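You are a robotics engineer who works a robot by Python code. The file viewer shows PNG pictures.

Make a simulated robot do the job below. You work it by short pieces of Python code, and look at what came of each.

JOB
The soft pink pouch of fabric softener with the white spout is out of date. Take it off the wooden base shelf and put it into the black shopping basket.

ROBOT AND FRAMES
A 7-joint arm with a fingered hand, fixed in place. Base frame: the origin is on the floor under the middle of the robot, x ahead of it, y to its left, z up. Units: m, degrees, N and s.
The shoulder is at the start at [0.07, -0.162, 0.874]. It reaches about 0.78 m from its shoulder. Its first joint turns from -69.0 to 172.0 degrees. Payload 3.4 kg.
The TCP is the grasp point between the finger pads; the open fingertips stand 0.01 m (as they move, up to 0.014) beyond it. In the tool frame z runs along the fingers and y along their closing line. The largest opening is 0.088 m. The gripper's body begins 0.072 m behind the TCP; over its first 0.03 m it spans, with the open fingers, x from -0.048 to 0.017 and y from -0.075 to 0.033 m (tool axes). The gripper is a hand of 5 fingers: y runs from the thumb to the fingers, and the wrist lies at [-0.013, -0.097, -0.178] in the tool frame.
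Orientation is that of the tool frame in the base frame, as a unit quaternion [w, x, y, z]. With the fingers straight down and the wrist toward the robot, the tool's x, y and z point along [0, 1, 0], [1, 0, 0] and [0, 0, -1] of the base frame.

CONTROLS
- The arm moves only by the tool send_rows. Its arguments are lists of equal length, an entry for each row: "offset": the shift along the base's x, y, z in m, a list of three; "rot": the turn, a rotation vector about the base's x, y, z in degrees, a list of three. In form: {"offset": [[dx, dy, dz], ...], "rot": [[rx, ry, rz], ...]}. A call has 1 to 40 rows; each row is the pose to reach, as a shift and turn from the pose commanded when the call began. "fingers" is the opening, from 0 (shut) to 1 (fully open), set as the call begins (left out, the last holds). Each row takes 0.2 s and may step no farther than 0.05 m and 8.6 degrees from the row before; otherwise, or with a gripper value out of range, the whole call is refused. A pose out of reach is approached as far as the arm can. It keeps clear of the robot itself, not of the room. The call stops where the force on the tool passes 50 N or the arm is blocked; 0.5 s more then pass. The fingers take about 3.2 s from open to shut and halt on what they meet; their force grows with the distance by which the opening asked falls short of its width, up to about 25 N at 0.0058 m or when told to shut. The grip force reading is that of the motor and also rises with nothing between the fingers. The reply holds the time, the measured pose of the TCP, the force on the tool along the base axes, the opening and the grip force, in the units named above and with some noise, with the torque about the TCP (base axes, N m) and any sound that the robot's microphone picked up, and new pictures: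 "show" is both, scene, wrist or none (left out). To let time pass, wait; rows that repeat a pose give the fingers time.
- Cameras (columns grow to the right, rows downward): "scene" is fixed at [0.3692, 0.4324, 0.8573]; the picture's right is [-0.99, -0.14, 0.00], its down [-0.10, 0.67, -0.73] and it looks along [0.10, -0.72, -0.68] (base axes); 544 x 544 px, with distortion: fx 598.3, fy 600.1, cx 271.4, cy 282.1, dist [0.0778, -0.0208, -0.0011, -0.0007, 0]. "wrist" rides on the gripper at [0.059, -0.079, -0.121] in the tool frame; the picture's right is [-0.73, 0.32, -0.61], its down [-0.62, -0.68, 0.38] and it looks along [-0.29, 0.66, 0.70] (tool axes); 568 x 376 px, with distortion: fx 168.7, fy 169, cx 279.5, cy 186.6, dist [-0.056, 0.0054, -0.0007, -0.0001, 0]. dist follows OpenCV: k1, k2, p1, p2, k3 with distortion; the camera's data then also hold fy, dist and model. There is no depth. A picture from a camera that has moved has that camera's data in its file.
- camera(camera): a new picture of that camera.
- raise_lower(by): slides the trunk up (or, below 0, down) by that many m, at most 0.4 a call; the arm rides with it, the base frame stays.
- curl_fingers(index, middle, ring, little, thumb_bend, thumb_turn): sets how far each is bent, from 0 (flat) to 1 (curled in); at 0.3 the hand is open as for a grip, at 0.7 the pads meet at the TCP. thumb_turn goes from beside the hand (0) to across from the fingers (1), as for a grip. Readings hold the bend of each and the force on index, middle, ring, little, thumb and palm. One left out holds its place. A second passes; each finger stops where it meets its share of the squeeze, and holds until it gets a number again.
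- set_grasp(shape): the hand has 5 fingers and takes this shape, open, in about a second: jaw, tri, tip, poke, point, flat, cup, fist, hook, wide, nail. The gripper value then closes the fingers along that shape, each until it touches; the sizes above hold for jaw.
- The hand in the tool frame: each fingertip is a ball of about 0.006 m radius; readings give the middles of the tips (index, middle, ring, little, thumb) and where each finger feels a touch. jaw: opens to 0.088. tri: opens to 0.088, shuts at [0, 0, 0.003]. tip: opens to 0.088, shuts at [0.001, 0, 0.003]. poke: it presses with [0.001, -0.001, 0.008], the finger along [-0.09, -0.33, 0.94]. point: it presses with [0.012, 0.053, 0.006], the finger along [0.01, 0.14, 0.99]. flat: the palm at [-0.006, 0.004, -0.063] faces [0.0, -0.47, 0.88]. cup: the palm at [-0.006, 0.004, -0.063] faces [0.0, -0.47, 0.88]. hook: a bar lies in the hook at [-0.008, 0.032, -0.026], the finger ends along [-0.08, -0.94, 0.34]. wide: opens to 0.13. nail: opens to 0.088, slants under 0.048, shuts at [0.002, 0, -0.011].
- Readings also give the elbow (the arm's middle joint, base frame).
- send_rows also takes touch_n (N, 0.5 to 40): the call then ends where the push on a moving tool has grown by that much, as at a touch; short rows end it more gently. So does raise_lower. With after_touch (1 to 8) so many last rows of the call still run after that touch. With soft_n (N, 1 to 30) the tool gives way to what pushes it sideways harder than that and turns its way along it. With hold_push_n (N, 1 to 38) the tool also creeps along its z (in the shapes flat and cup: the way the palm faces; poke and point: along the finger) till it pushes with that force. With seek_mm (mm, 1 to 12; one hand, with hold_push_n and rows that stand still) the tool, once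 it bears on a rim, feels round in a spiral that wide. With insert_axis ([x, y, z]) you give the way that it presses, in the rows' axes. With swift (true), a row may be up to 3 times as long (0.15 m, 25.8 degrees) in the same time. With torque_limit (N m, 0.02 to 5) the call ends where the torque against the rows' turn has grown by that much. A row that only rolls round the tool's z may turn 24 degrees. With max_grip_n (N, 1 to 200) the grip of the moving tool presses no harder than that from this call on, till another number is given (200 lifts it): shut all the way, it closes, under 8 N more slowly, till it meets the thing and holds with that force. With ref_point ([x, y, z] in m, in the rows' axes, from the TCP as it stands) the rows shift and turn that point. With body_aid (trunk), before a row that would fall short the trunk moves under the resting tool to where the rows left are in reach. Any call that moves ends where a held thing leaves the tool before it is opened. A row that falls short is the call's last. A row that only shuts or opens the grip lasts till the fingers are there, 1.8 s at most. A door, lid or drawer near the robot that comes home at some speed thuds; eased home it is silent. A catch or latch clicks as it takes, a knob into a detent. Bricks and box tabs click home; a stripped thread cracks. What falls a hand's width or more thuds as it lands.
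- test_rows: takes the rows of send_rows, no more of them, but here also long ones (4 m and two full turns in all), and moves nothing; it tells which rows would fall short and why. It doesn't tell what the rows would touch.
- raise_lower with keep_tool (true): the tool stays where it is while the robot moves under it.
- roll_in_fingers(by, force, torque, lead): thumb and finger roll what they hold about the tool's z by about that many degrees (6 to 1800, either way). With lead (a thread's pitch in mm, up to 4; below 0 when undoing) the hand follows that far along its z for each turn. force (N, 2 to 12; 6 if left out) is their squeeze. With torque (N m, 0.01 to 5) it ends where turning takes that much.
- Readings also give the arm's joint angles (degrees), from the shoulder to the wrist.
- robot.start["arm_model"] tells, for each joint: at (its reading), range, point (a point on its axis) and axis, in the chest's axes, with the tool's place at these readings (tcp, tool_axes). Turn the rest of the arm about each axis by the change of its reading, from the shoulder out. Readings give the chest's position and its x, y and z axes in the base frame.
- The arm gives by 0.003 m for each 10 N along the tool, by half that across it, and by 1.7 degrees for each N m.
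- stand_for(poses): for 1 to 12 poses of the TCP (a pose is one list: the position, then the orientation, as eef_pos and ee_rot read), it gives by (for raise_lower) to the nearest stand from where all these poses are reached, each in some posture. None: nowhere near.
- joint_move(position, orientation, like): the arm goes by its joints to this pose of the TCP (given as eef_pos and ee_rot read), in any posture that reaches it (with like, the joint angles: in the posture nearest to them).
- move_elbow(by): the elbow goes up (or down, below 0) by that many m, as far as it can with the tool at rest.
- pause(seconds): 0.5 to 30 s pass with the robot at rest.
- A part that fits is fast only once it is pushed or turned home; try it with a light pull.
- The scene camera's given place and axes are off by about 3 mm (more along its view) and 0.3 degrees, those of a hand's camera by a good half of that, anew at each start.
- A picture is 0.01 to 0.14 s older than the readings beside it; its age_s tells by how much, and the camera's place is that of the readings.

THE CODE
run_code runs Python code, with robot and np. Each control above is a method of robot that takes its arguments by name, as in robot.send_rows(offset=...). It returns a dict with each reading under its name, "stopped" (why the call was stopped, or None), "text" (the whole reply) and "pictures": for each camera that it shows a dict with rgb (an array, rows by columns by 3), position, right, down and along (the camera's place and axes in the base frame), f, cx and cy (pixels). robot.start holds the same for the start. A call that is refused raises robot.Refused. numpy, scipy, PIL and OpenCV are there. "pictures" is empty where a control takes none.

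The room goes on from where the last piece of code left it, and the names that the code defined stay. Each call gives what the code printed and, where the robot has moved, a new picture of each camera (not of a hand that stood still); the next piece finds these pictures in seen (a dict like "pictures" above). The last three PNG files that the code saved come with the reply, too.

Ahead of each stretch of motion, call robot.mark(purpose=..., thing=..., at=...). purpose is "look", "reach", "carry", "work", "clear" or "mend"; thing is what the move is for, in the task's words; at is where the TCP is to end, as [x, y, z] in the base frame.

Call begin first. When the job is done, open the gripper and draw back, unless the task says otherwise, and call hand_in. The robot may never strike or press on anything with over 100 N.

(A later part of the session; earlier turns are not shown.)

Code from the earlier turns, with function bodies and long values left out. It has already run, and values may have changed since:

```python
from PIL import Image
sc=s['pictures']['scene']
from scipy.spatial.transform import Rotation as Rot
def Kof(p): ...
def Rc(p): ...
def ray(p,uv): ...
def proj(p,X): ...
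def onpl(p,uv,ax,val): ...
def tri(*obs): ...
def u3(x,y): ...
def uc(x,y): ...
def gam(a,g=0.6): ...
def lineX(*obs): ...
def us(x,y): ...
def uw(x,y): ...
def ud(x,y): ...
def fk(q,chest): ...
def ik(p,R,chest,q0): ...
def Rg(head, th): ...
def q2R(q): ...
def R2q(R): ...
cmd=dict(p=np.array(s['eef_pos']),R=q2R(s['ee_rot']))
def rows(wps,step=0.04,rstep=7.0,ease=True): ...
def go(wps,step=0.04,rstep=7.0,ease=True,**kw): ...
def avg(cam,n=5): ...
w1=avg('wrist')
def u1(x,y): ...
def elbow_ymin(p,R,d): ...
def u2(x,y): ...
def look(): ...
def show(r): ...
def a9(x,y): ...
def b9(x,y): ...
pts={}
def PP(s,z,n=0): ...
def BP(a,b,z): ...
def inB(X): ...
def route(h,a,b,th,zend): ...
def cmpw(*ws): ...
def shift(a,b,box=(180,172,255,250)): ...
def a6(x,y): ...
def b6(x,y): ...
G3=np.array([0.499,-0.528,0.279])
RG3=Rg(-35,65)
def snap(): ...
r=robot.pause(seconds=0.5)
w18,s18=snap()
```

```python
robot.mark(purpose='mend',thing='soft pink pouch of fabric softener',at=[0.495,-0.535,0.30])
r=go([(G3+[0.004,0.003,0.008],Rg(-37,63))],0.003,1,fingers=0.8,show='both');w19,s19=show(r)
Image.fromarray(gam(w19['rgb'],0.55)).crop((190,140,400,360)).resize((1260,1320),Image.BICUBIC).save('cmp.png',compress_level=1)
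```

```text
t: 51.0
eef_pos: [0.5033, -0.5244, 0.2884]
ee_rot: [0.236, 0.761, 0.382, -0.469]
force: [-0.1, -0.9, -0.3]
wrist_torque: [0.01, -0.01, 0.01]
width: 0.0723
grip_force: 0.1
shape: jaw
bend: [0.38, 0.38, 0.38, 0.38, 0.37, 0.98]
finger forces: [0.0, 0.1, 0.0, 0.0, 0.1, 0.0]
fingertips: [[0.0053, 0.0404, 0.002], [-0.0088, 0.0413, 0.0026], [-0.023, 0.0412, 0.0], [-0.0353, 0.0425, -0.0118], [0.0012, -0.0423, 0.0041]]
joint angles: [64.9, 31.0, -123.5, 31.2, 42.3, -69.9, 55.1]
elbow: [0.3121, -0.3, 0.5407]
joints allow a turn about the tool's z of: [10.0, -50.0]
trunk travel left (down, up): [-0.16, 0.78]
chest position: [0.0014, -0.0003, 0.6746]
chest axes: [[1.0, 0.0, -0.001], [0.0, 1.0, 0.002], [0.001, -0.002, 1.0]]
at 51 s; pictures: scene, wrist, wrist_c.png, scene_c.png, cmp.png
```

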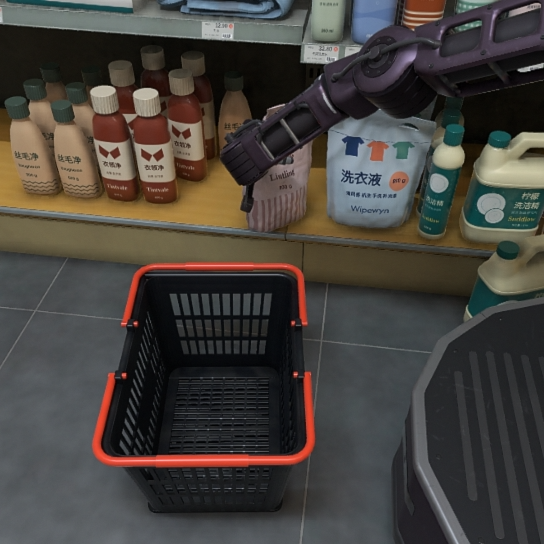

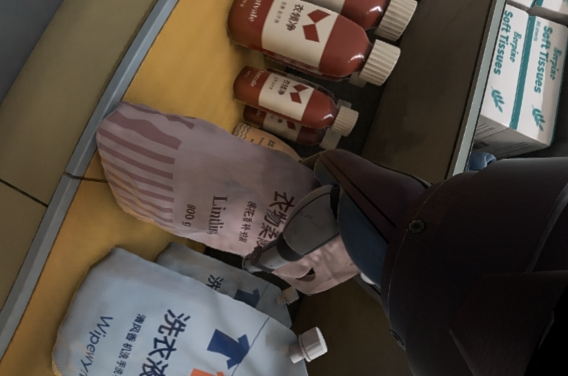

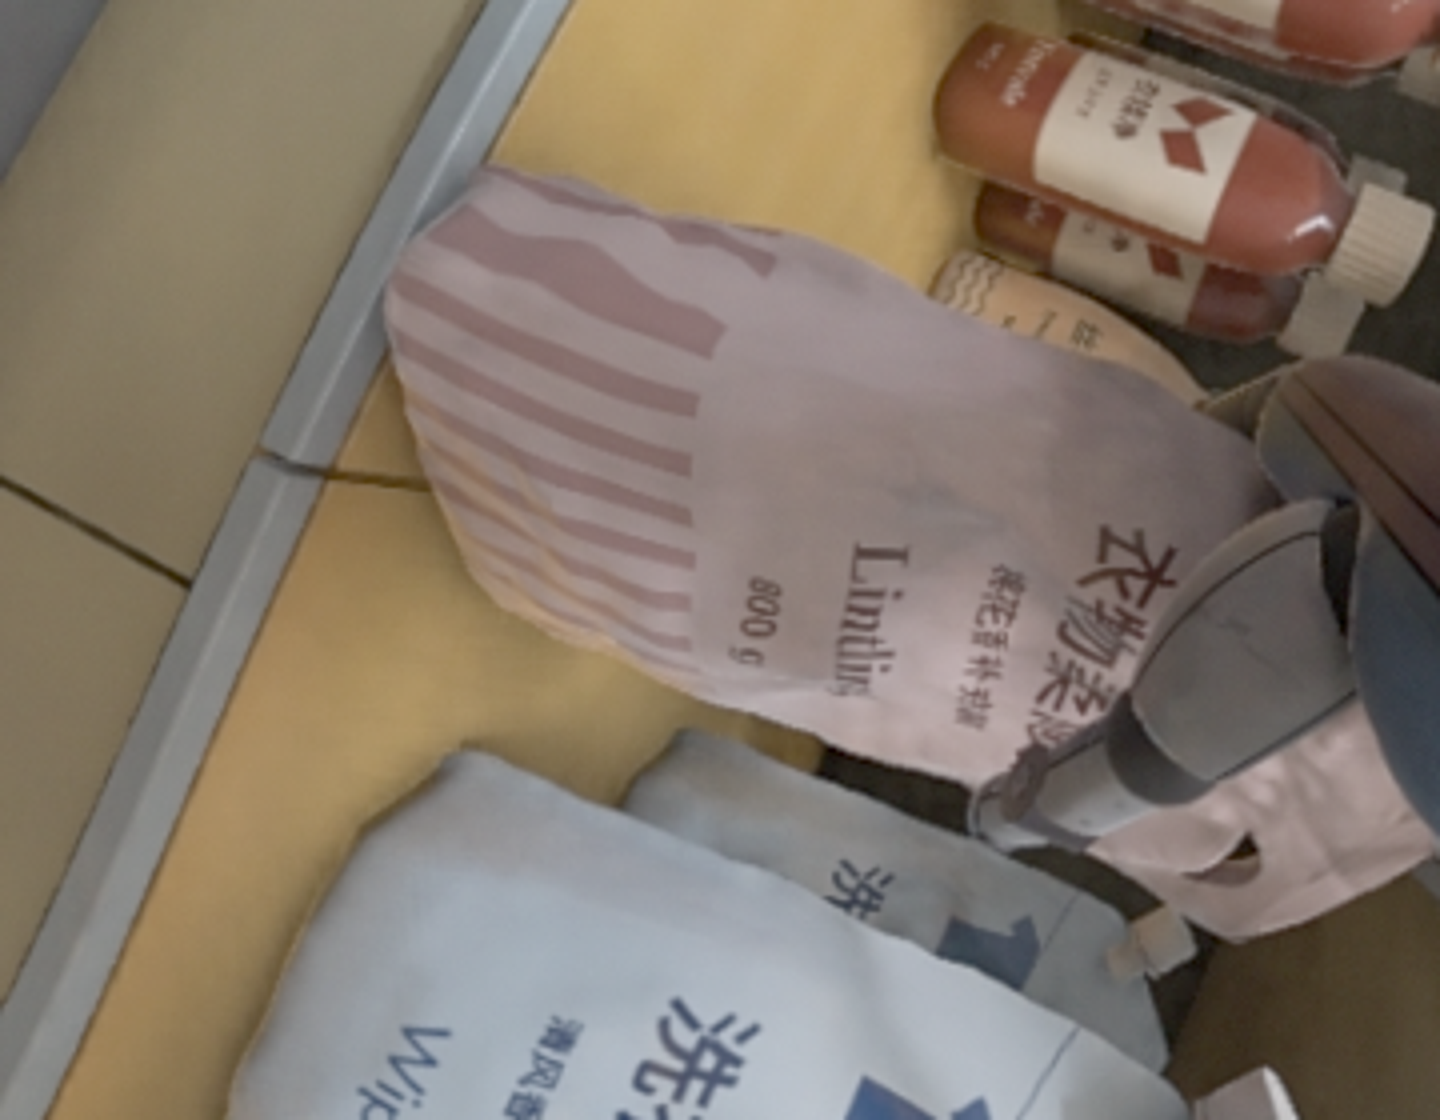

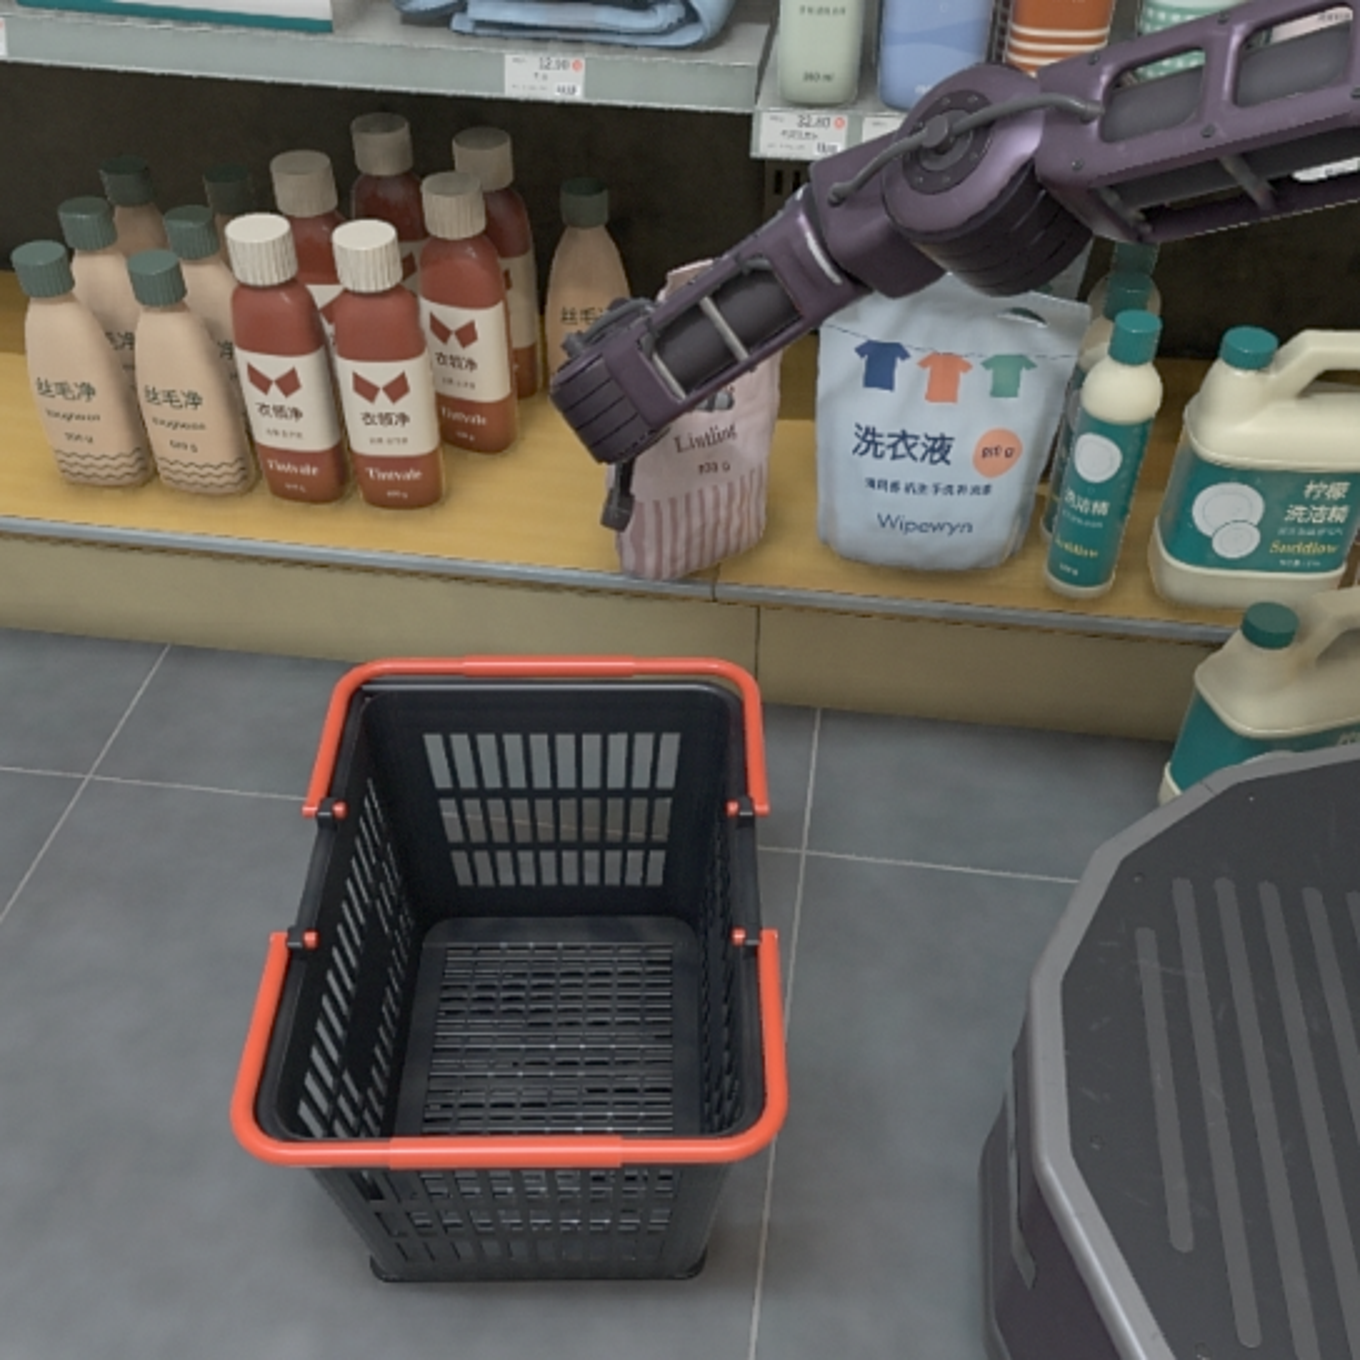

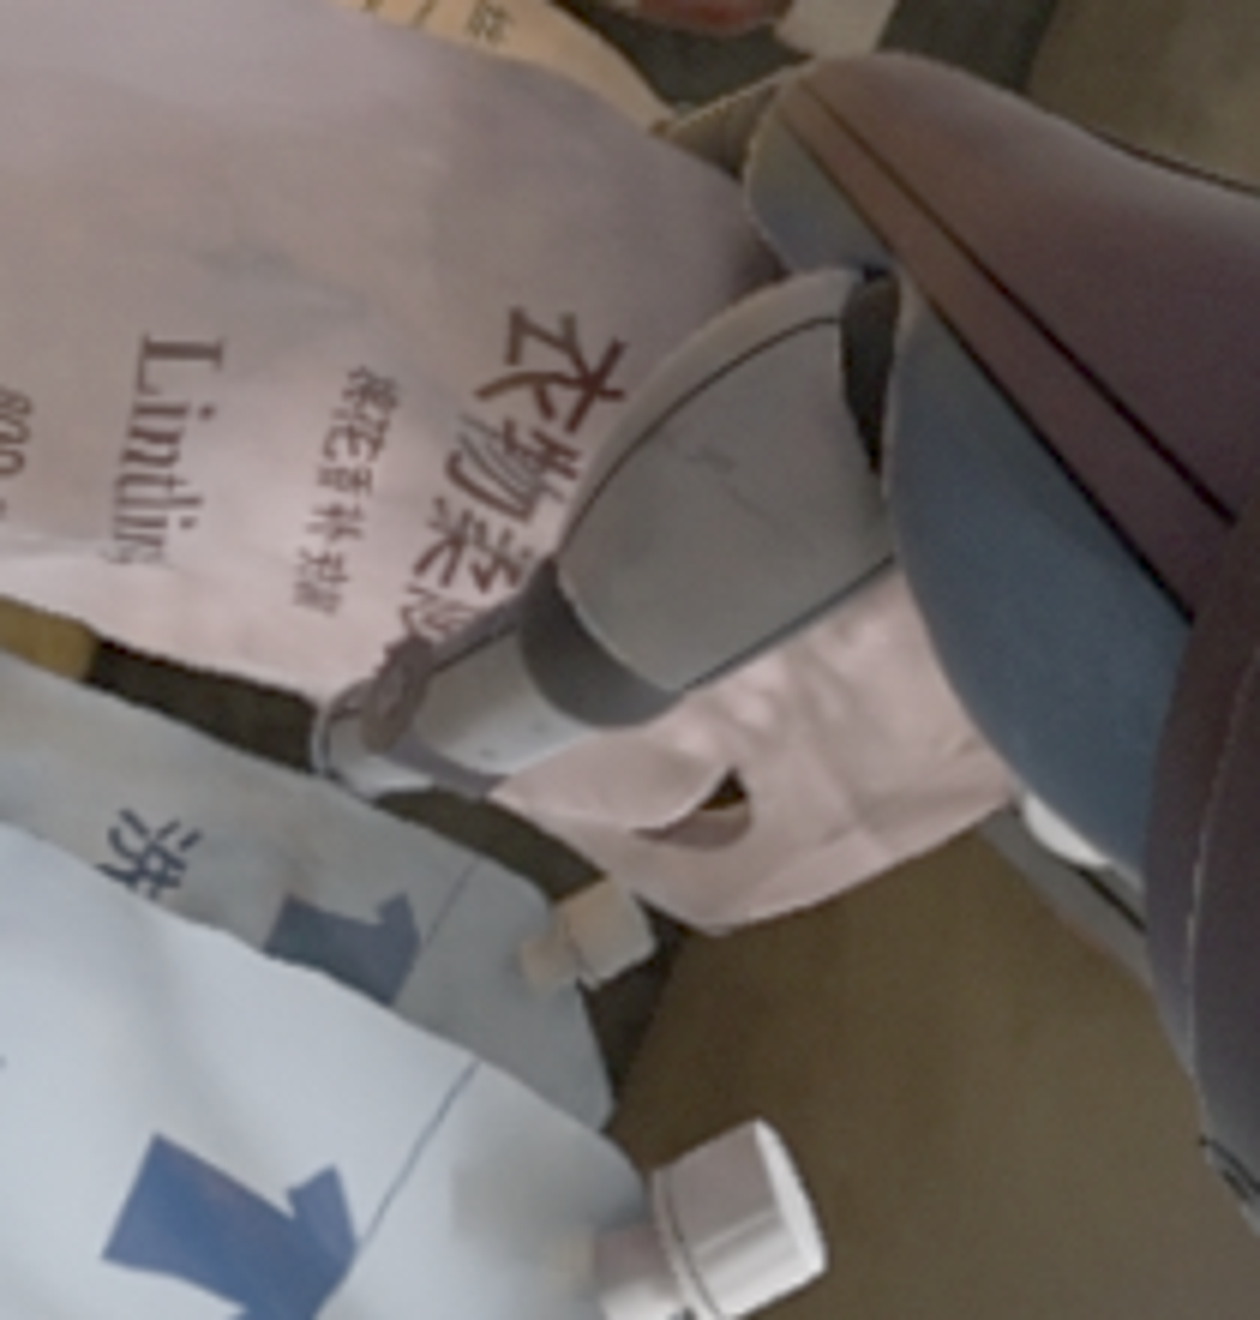

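```python
w20=avg('wrist',3);s20=avg('scene',3);print(shift(w19,w20,(180,185,235,240)))
def aa(x,y): return ((x+.5)/2.5-.5,(y+.5)/2.5-.5)
def bb_(x,y): return ((x+.5)/4-.5,60+(y+.5)/4-.5)
new={}
for n,(a,b) in dict(corner=((622,571),(485,168)),L=((679,443),(868,553)),n=((726,432),(862,672)),e8=((702,469),(765,588))).items():
    new[n],e=tri((s19,aa(*a)),(w19,bb_(*b)));print(n,new[n],e)
A=np.array([pts[k][:2] for k in new]);B=np.array([new[k][:2] for k in new]);Ac=A-A.mean(0);Bc=B-B.mean(0)
ang=np.arctan2((Ac[:,0]*Bc[:,1]-Ac[:,1]*Bc[:,0]).sum(),(Ac*Bc).sum());print('turn',np.degrees(ang))
R2=np.array([[np.cos(ang),-np.sin(ang)],[np.sin(ang),np.cos(ang)]]);print('centre',R2@(PP(0.058,0)[:2]-A.mean(0))+B.mean(0),'corner',R2@(PP(0.0,0)[:2]-A.mean(0))+B.mean(0))
print('top near',onpl(s19,aa(668,270),2,0.378),'hole',onpl(w19,bb_(1245,850),2,0.349),'far top',onpl(w19,bb_(1240,940),2,0.366),'yi',onpl(w19,bb_(1130,565),2,0.2945))
print('base',[onpl(s19,aa(*uv),2,0.124) for uv in [(670,578),(715,562),(762,537)]])
print('red cap',tri((sc,u3(438,280)),(w1,u3(672,273))),tri((sc,u3(543,218)),(w1,u3(705,390))))
Image.fromarray(gam(s20['rgb'],0.6)).crop((210,80,340,250)).resize((1040,1360),Image.BICUBIC).save('scene_c.png',compress_level=1)
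```

```text
(array([0, 0]), 0.9994943141937256)
corner [ 0.5482 -0.5071  0.1168] [0.003, 0.003]
L [ 0.5028 -0.5002  0.2438] [0.0017, 0.0017]
n [ 0.4723 -0.5256  0.2423] [0.0008, 0.0008]
e8 [ 0.4868 -0.5003  0.2253] [0.001, 0.001]
turn -33.86589928413336
centre [ 0.496  -0.5295] corner [ 0.548  -0.5039]
top near [ 0.5119 -0.5047  0.378 ] hole [ 0.46   -0.5602  0.349 ] far top [ 0.426 -0.586  0.366] yi [0.5141 0.3393 0.2945]
base [array([ 0.5102, -0.494 ,  0.124 ]), array([ 0.4775, -0.5196,  0.124 ]), array([ 0.4436, -0.5581,  0.124 ])]
red cap (array([ 0.7488, -0.5773,  0.352 ]), [0.0001, 0.0001]) (array([ 0.7073, -0.6725,  0.3525]), [0.0004, 0.0004])
at 51 s; pictures: scene_c.png
```

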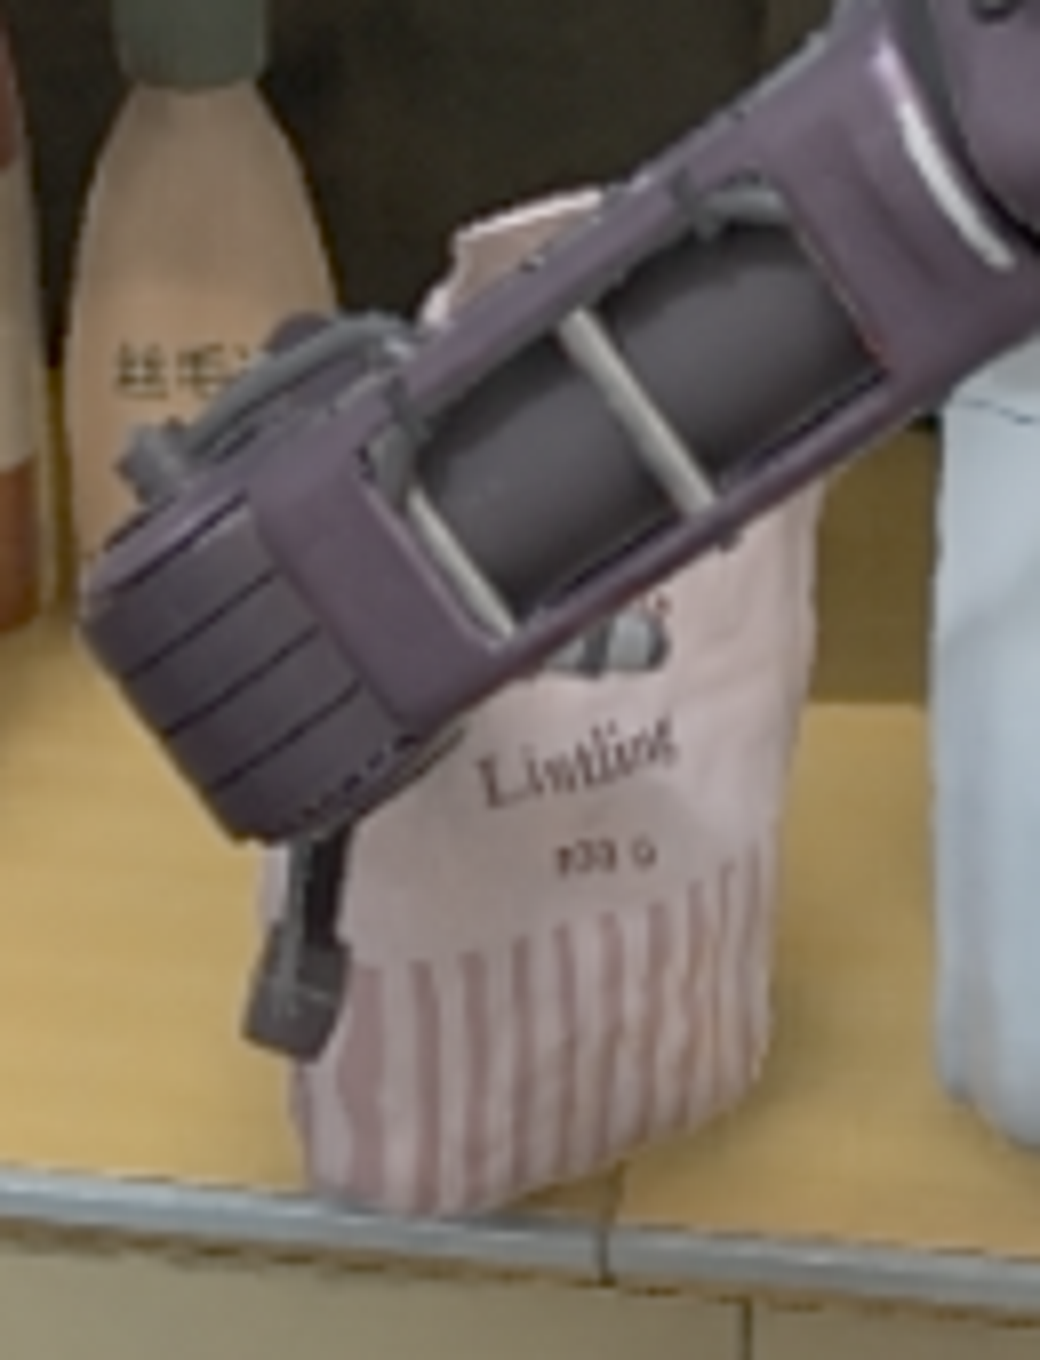

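```python
Tp=np.array(r['eef_pos']);TR=q2R(r['ee_rot']);ax=TR@[0,0.6,0.8];W=Tp+TR@[-0.013,-0.097,-0.178]
for uv in [(1700,472),(1520,478),(1420,513),(1330,545)]:
    o,dd=ray(w19,u3(*uv));c=np.cross(dd,ax);c/=np.linalg.norm(c);print('housing r',abs((o-W)@c).round(4))
def dbox(X,lo_,hi_): return np.linalg.norm(np.maximum(np.maximum(np.array(lo_)-X,X-np.array(hi_)),0),axis=-1)
balls=[([-0.013,-0.097,-0.178],0.055)]+[([-0.013,-0.097+0.6*t,-0.178+0.8*t],0.038) for t in (0.03,0.05,0.07,0.085)]+[([x,y,z],0.014) for x in (-0.036,0.008) for y,z in ((-0.03,-0.1),(0,-0.08),(0.025,-0.06),(0.045,-0.03))]+[([0.059,-0.079,-0.121],0.022)]
def clear(p,R):
    X=np.array([p+R@np.array(b) for b,_ in balls]);rad=np.array([q for _,q in balls])
    return float(min((dbox(X,[-0.5,-1,0.46],[0.459,-0.499,0.70])-rad).min(),(dbox(X,[0.459,-1,0.46],[1.4,-0.563,0.70])-rad).min()).round(3))
def clear_rows(rr): return [clear(cmd['p']+o,Rot.from_rotvec(v,degrees=True).as_matrix()@cmd['R']) for o,v in zip(rr['offset'],rr['rot'])]
h=-53;n_=np.array([np.cos(np.radians(h)),np.sin(np.radians(h)),0]);s_=np.array([n_[1],-n_[0],0])
def PC(s,z,n=0): return np.array([0.498,-0.530,0])+s*s_+n*n_+[0,0,z]
G4=PC(-0.002,0.298);RG4=Rg(-53,24)
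wp=[(PC(-0.043,0.312),Rg(-42,52)),(PC(-0.038,0.335),Rg(-49,38)),(PC(-0.016,0.332),Rg(-53,29)),(G4,RG4)]
lift=[(G4+[0.018,0.002,0.025],Rg(-56,20)),(G4+[0.062,0.002,0.05],Rg(-62,3))]
carry=[([0.57,-0.47,0.40],Rg(-58,2)),([0.56,-0.40,0.47],Rg(-45,2)),([0.545,-0.25,0.48],Rg(-20,2)),(BP(0.005,-0.015,0.45),Rg(0,2)),(BP(0.005,-0.01,0.25),Rg(5,2)),(BP(0.005,-0.01,0.19),Rg(5,2))]
for w in (wp,wp+lift):
    rr=rows(w,0.014,4);print(robot.test_rows(**rr)['text'].split('\n')[0],clear_rows(rr))
rr=rows(wp+lift+carry,0.035,7);print(len(rr['rot']),robot.test_rows(**rr)['text'].split('\n')[0],clear_rows(rr),[float(elbow_ymin(p,R,0.2)) for p,R in wp+lift+carry])
```

```text
housing r 0.0321
housing r 0.0321
housing r 0.029
housing r 0.0254
every row is in reach [0.109, 0.104, 0.098, 0.091, 0.083, 0.073, 0.065, 0.058, 0.054, 0.05, 0.04, 0.032, 0.029, 0.03, 0.031]
every row is in reach [0.109, 0.104, 0.097, 0.089, 0.08, 0.07, 0.062, 0.056, 0.052, 0.045, 0.034, 0.032, 0.032, 0.028, 0.026, 0.026, 0.027, 0.028, 0.025, 0.023, 0.023]
33 every row is in reach [0.107, 0.098, 0.083, 0.067, 0.056, 0.047, 0.032, 0.027, 0.029, 0.03, 0.023, 0.021, 0.032, 0.039, 0.061, 0.086, 0.11, 0.134, 0.163, 0.195, 0.228, 0.264, 0.296, 0.314, 0.314, 0.314, 0.314, 0.313, 0.312, 0.312, 0.315, 0.319, 0.322] [-0.304, -0.354, -0.387, -0.395, -0.394, -0.393, -0.408, -0.423, -0.406, -0.356, -0.324, -0.299]
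at 51 s; pictures: scene, wrist
```

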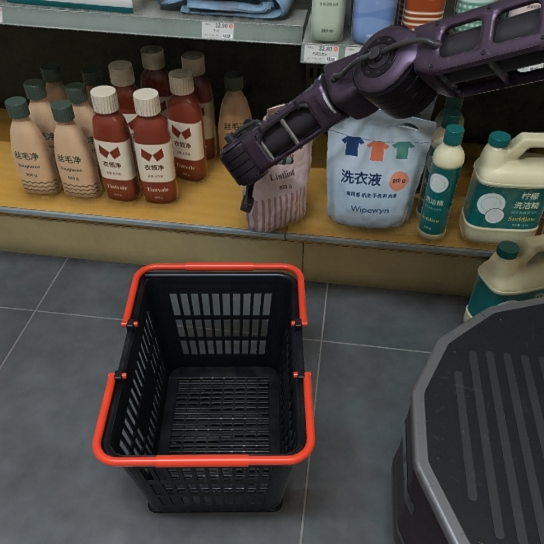

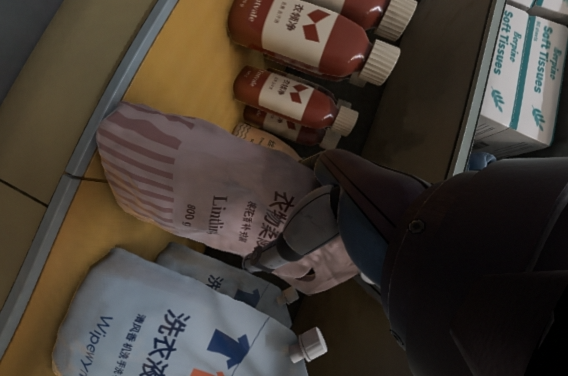

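```python
robot.mark(purpose='mend',thing='soft pink pouch of fabric softener',at=G4.round(3).tolist())
r=go(wp,0.014,4,fingers=0.7,show='both');w21,s21=show(r)
Image.fromarray(gam(s21['rgb'],0.6)).crop((200,50,350,250)).resize((900,1200),Image.BICUBIC).save('scene_c.png',compress_level=1)
```

```text
t: 54.5
eef_pos: [0.5008, -0.5292, 0.2994]
ee_rot: [0.066, 0.928, 0.31, -0.197]
force: [0.2, 0.5, 0.1]
wrist_torque: [-0.02, -0.04, -0.01]
width: 0.06
grip_force: 0.2
shape: jaw
bend: [0.42, 0.42, 0.42, 0.42, 0.43, 0.99]
finger forces: [0.1, 0.0, 0.0, 0.1, 0.0, 0.0]
fingertips: [[0.0055, 0.0379, 0.0033], [-0.009, 0.0366, 0.0026], [-0.0228, 0.0386, 0.0001], [-0.035, 0.0375, -0.0109], [-0.0001, -0.0368, 0.0021]]
joint angles: [74.4, 52.8, -111.6, 56.2, 51.3, -61.8, 73.8]
elbow: [0.2666, -0.3937, 0.6075]
joints allow a turn about the tool's z of: [30.0, -70.0]
trunk travel left (down, up): [-0.16, 0.78]
chest position: [0.0015, -0.0018, 0.6729]
chest axes: [[1.0, 0.0, -0.0008], [0.0, 1.0, 0.0022], [0.0008, -0.0022, 1.0]]
at 55 s; pictures: scene, wrist, wrist_c.png, scene_c.png
```

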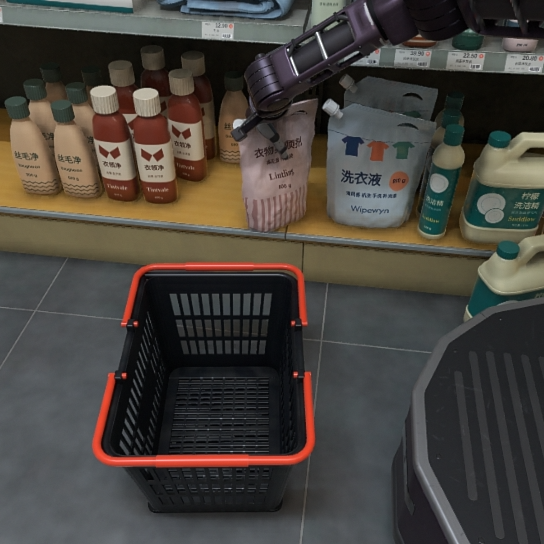

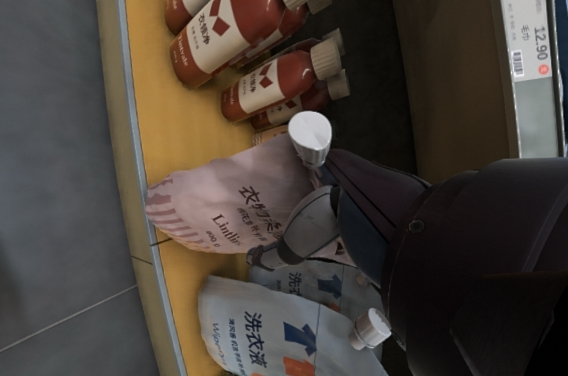

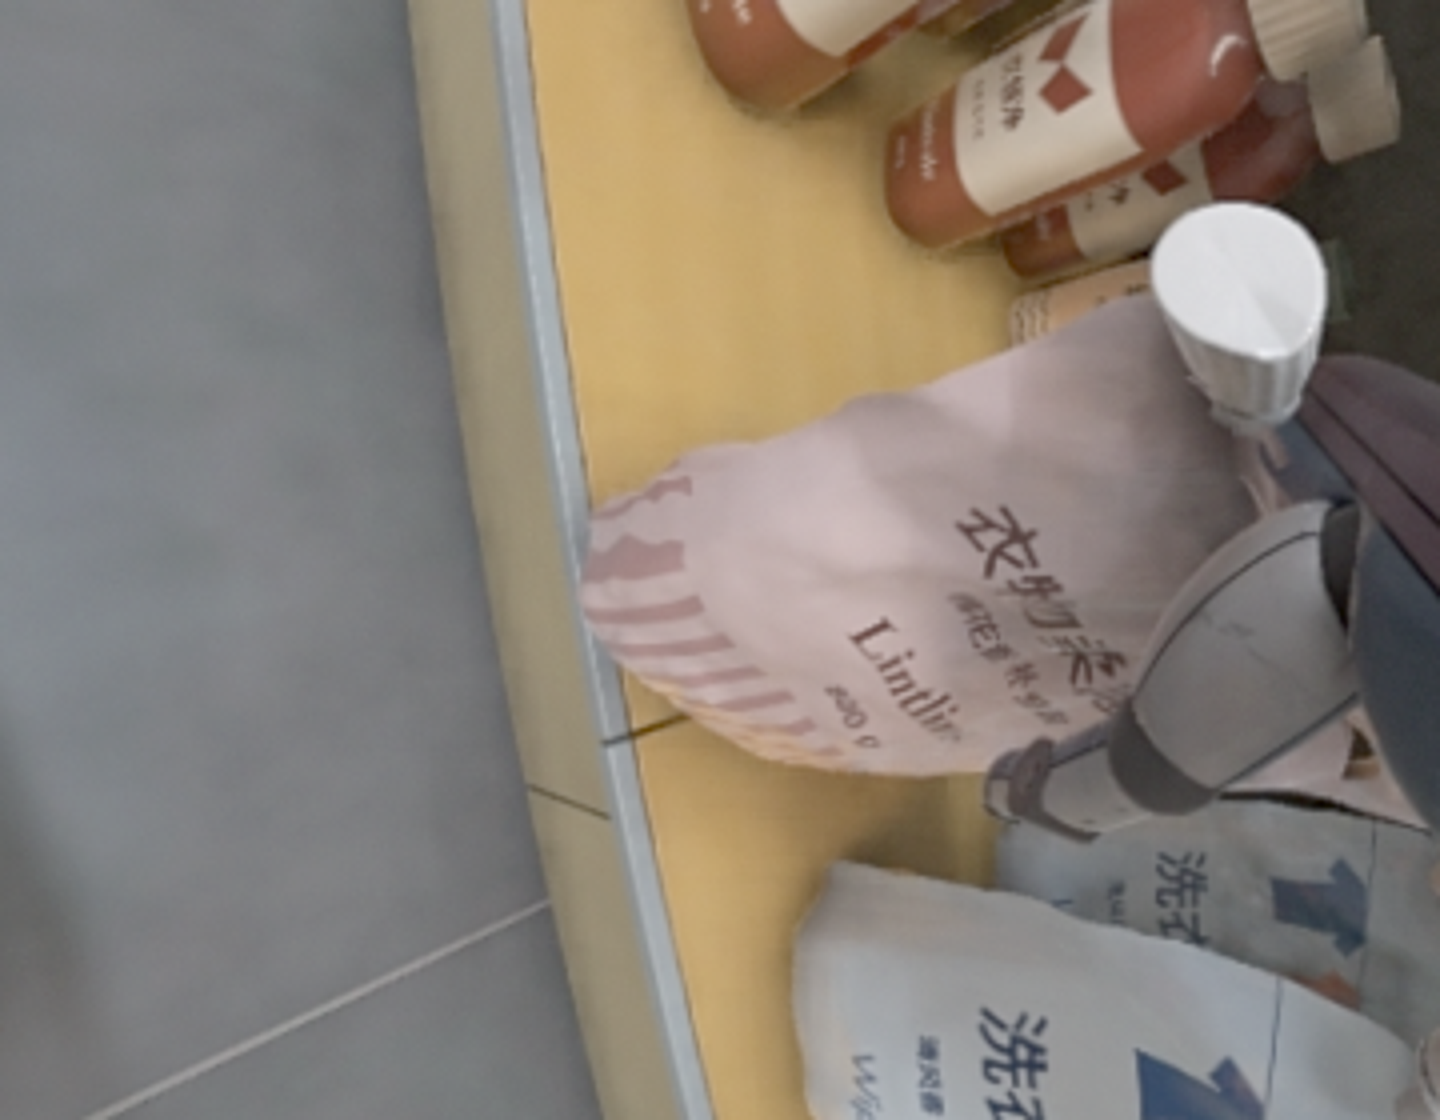

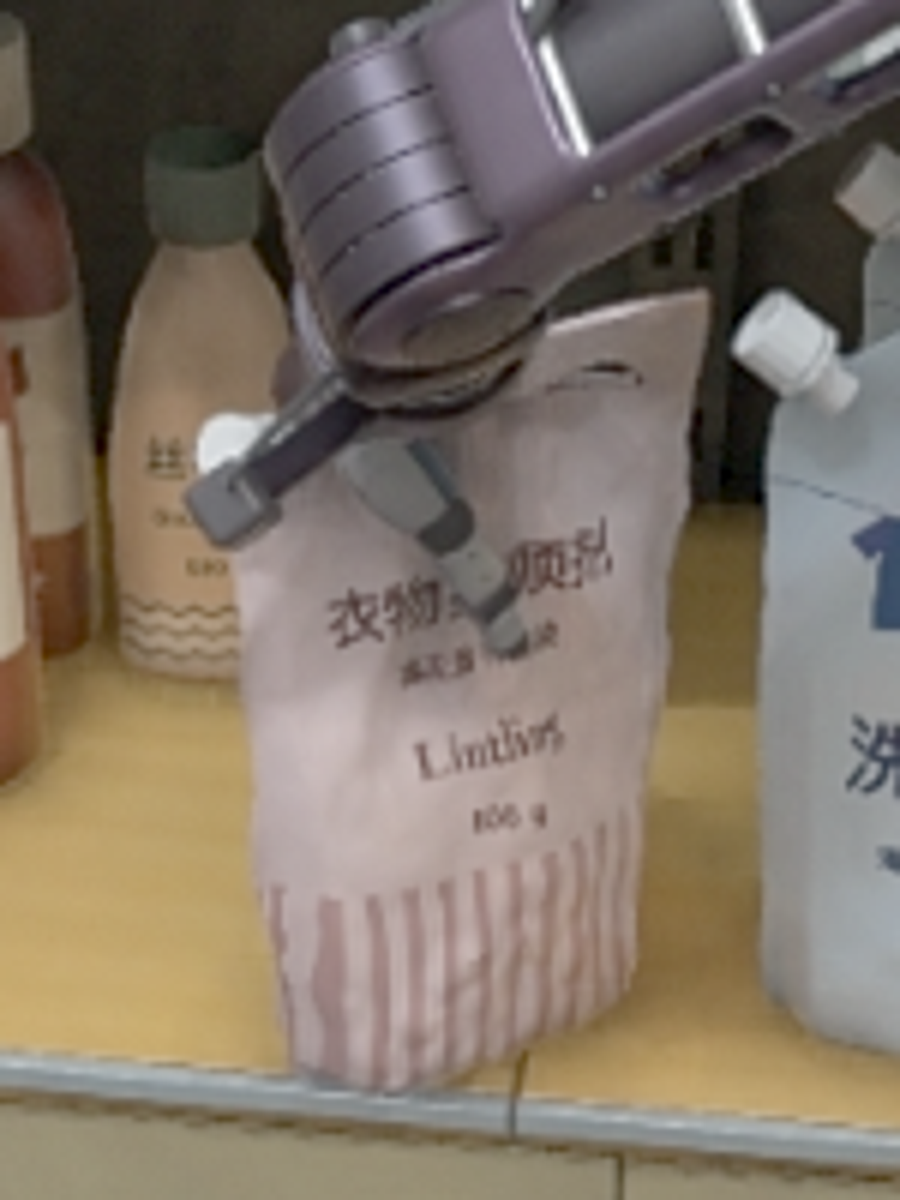

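```python
robot.mark(purpose='reach',thing='soft pink pouch of fabric softener',at=G4.round(3).tolist())
r=robot.send_rows(offset=[[0,0,0]],rot=[[0,0,0]],fingers=0,max_grip_n=15,show='wrist');print(r['text'])
w22=r['pictures']['wrist'];ft=np.array(r['fingertips'])
END=BP(0.005,-0.01,0.195)
if r['grip_force']>10 and ft[4,0]<ft[0,0]:
    robot.mark(purpose='carry',thing='soft pink pouch of fabric softener',at=END.round(3).tolist())
    lift=[(G4+[0.014,0.001,0.026],Rg(-56,19)),(G4+[0.062,0.002,0.05],Rg(-62,3))]
    r=go(lift,0.014,4,show='both');w23,s23=show(r);cmpw(w22,w23)
```

```text
t: 58.0
eef_pos: [0.5008, -0.5295, 0.2999]
ee_rot: [0.067, 0.928, 0.31, -0.197]
force: [1.2, 0.0, 1.7]
mean force: [0.53, 0.1, 0.69]
wrist_torque: [0.03, -0.04, 0.02]
width: 0.0
grip_force: 15.0
shape: jaw
bend: [0.7, 0.72, 0.71, 0.72, 0.65, 1.0]
finger forces: [0.0, 0.0, 0.0, 0.0, 0.0, 0.0]
fingertips: [[0.0031, 0.0011, 0.0031], [-0.0094, -0.0001, 0.003], [-0.0241, -0.0008, 0.0007], [-0.0365, 0.0004, -0.0103], [0.0034, -0.012, 0.0028]]
joint angles: [74.4, 52.9, -111.6, 56.3, 51.3, -61.8, 73.7]
elbow: [0.2666, -0.3937, 0.6075]
joints allow a turn about the tool's z of: [30.0, -70.0]
trunk travel left (down, up): [-0.16, 0.78]
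chest position: [0.0015, -0.0018, 0.6729]
chest axes: [[1.0, 0.0, -0.0007], [0.0, 1.0, 0.0022], [0.0007, -0.0022, 1.0]]
at 58 s; pictures: scene, wrist
```

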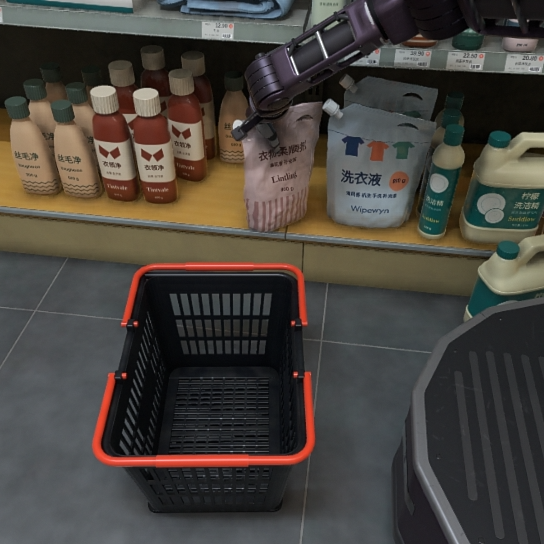

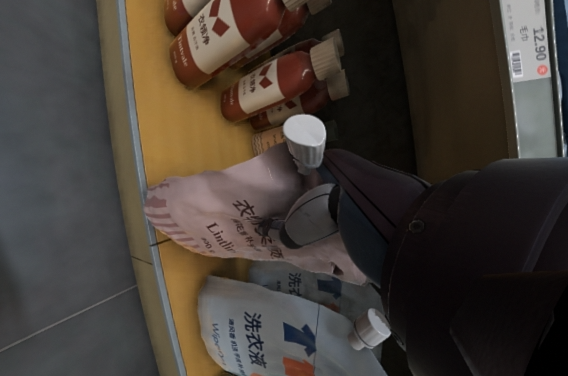

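```python
lift=[(G4+[0.028,0.006,0.010],Rg(-60,12)),(G4+[0.062,0.005,0.032],Rg(-68,-1)),(G4+[0.098,0.003,0.05],Rg(-76,-13))]
rr=rows(lift,0.016,5);print(robot.test_rows(**rr)['text'],clear_rows(rr))
carry=[([0.60,-0.47,0.405],Rg(-68,-15)),([0.59,-0.40,0.47],Rg(-52,-15)),([0.56,-0.25,0.48],Rg(-25,-15)),(BP(0.005,-0.015,0.45),Rg(-5,-15)),(BP(0.005,-0.005,0.25),Rg(0,-13)),(BP(0.005,-0.005,0.185),Rg(0,-10))]
rr=rows(lift+carry,0.035,7);print(len(rr['rot']),robot.test_rows(**rr)['text'].split('\n')[0],clear_rows(rr),[float(elbow_ymin(p,R,0.2)) for p,R in lift+carry])
w23=robot.camera(camera='wrist')['pictures']['wrist'];cmpw(w22,w23)
```

```text
every row is in reach
fingertips at the last pose, as now bent (base frame): [[0.607, -0.531, 0.346], [0.588, -0.531, 0.341], [0.574, -0.531, 0.344], [0.561, -0.536, 0.351], [0.596, -0.524, 0.349]] [0.031, 0.03, 0.029, 0.028, 0.026, 0.024, 0.023, 0.024, 0.026, 0.028, 0.029]
29 every row is in reach [0.03, 0.029, 0.028, 0.025, 0.023, 0.027, 0.03, 0.028, 0.029, 0.038, 0.056, 0.081, 0.1, 0.121, 0.144, 0.167, 0.191, 0.222, 0.253, 0.271, 0.272, 0.275, 0.276, 0.278, 0.278, 0.28, 0.288, 0.297, 0.302] [-0.392, -0.389, -0.377, -0.41, -0.428, -0.423, -0.385, -0.341, -0.309]
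at 62 s; pictures: scene, wrist, cmp.png
```

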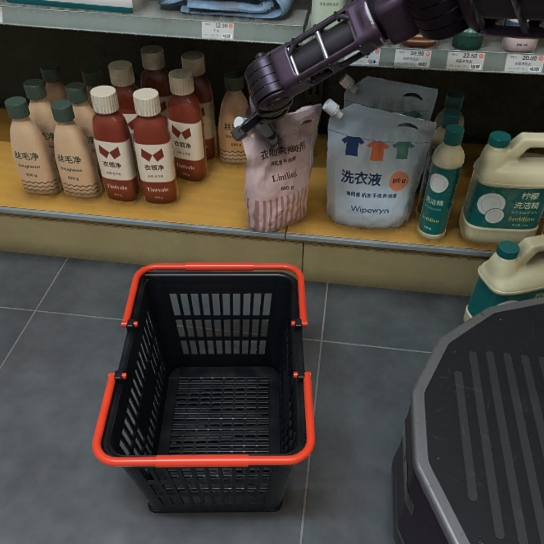

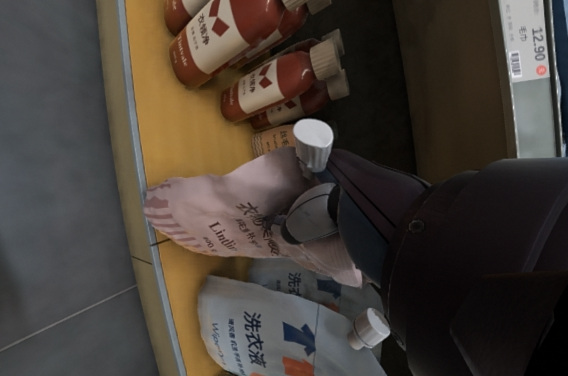

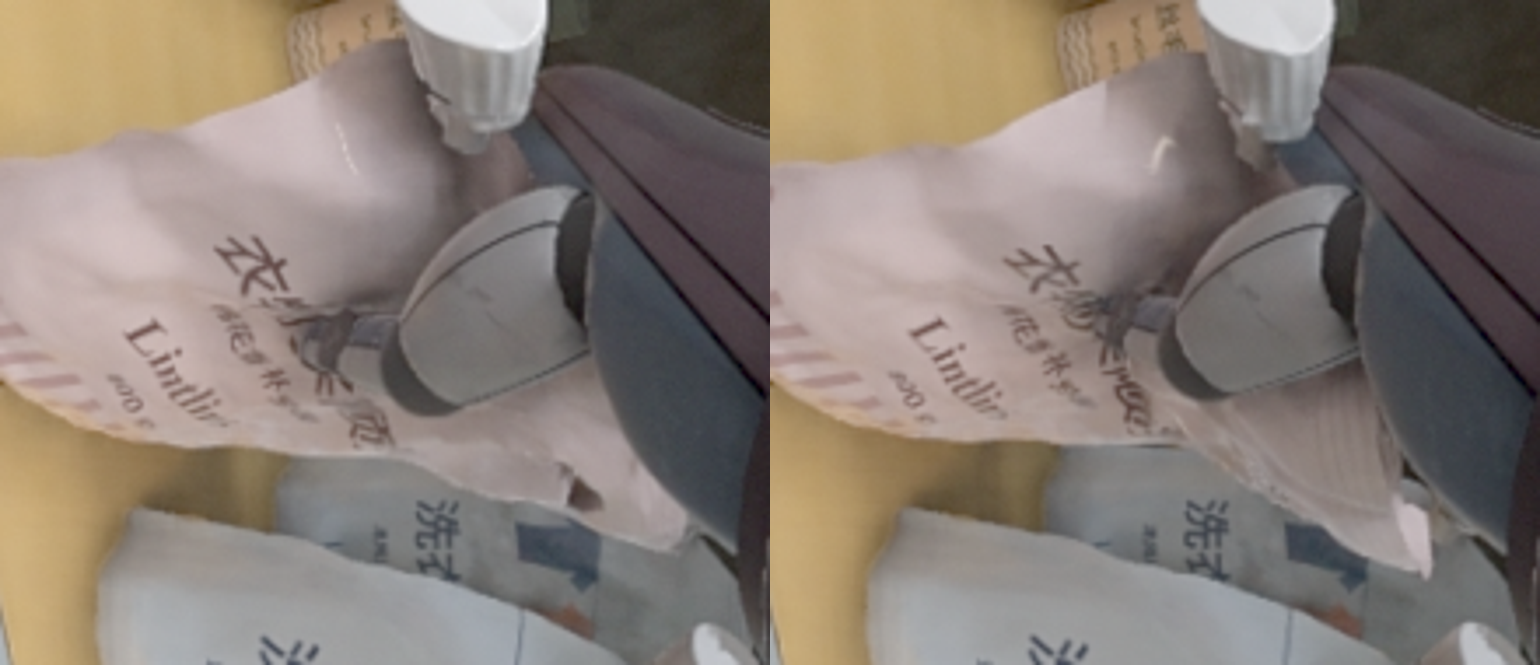

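```python
r=robot.pause(seconds=0.5);print(r['text']);ft=np.array(r['fingertips'])
if ft[4,0]<ft[0,0]:
    robot.mark(purpose='carry',thing='soft pink pouch of fabric softener',at=END.round(3).tolist())
    r=go(lift,0.016,5,show='both');w24,s24=show(r);cmpw(w23,w24)
```

```text
t: 66.3
eef_pos: [0.5001, -0.5285, 0.3012]
ee_rot: [0.066, 0.928, 0.31, -0.194]
force: [1.8, 1.5, 3.7]
mean force: [1.96, 0.9, 2.38]
wrist_torque: [0.02, -0.06, 0.06]
width: 0.0
grip_force: 15.2
shape: jaw
bend: [0.65, 0.7, 0.72, 0.72, 0.68, 1.0]
finger forces: [0.0, 0.0, 0.0, 0.0, 0.0, 0.0]
fingertips: [[0.0061, 0.0068, 0.0055], [-0.0107, 0.0022, 0.005], [-0.023, -0.0018, -0.0005], [-0.0365, 0.0004, -0.0103], [0.0017, -0.0051, 0.0008]]
joint angles: [74.5, 53.0, -111.5, 56.4, 51.4, -61.8, 73.7]
elbow: [0.2659, -0.3943, 0.6077]
trunk travel left (down, up): [-0.16, 0.78]
chest position: [0.0014, -0.0016, 0.6729]
chest axes: [[1.0, 0.0001, -0.0005], [-0.0001, 1.0, 0.0019], [0.0005, -0.0019, 1.0]]
t: 69.2
eef_pos: [0.5966, -0.5274, 0.3482]
ee_rot: [-0.014, 0.986, 0.12, 0.111]
force: [0.5, -0.5, -7.5]
wrist_torque: [-0.02, 0.1, -0.04]
width: 0.0
grip_force: 15.3
shape: jaw
bend: [0.63, 0.74, 0.73, 0.72, 0.69, 0.98]
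finger forces: [0.0, 0.0, 0.0, 0.0, 0.0, 0.0]
fingertips: [[0.0053, 0.0083, 0.0039], [-0.008, -0.0072, 0.0006], [-0.0234, -0.0042, -0.0009], [-0.0365, 0.0004, -0.0103], [0.0068, -0.0052, 0.0024]]
joint angles: [74.2, 48.9, -97.0, 40.7, 58.2, -50.0, 92.1]
elbow: [0.2849, -0.3745, 0.6081]
joints allow a turn about the tool's z of: [10.0, -40.0]
trunk travel left (down, up): [-0.16, 0.78]
chest position: [0.0014, -0.0022, 0.6743]
chest axes: [[1.0, 0.0, -0.0022], [0.0, 1.0, 0.0033], [0.0022, -0.0033, 1.0]]
at 70 s; pictures: scene, wrist, wrist_c.png, scene_c.png, cmp.png
```

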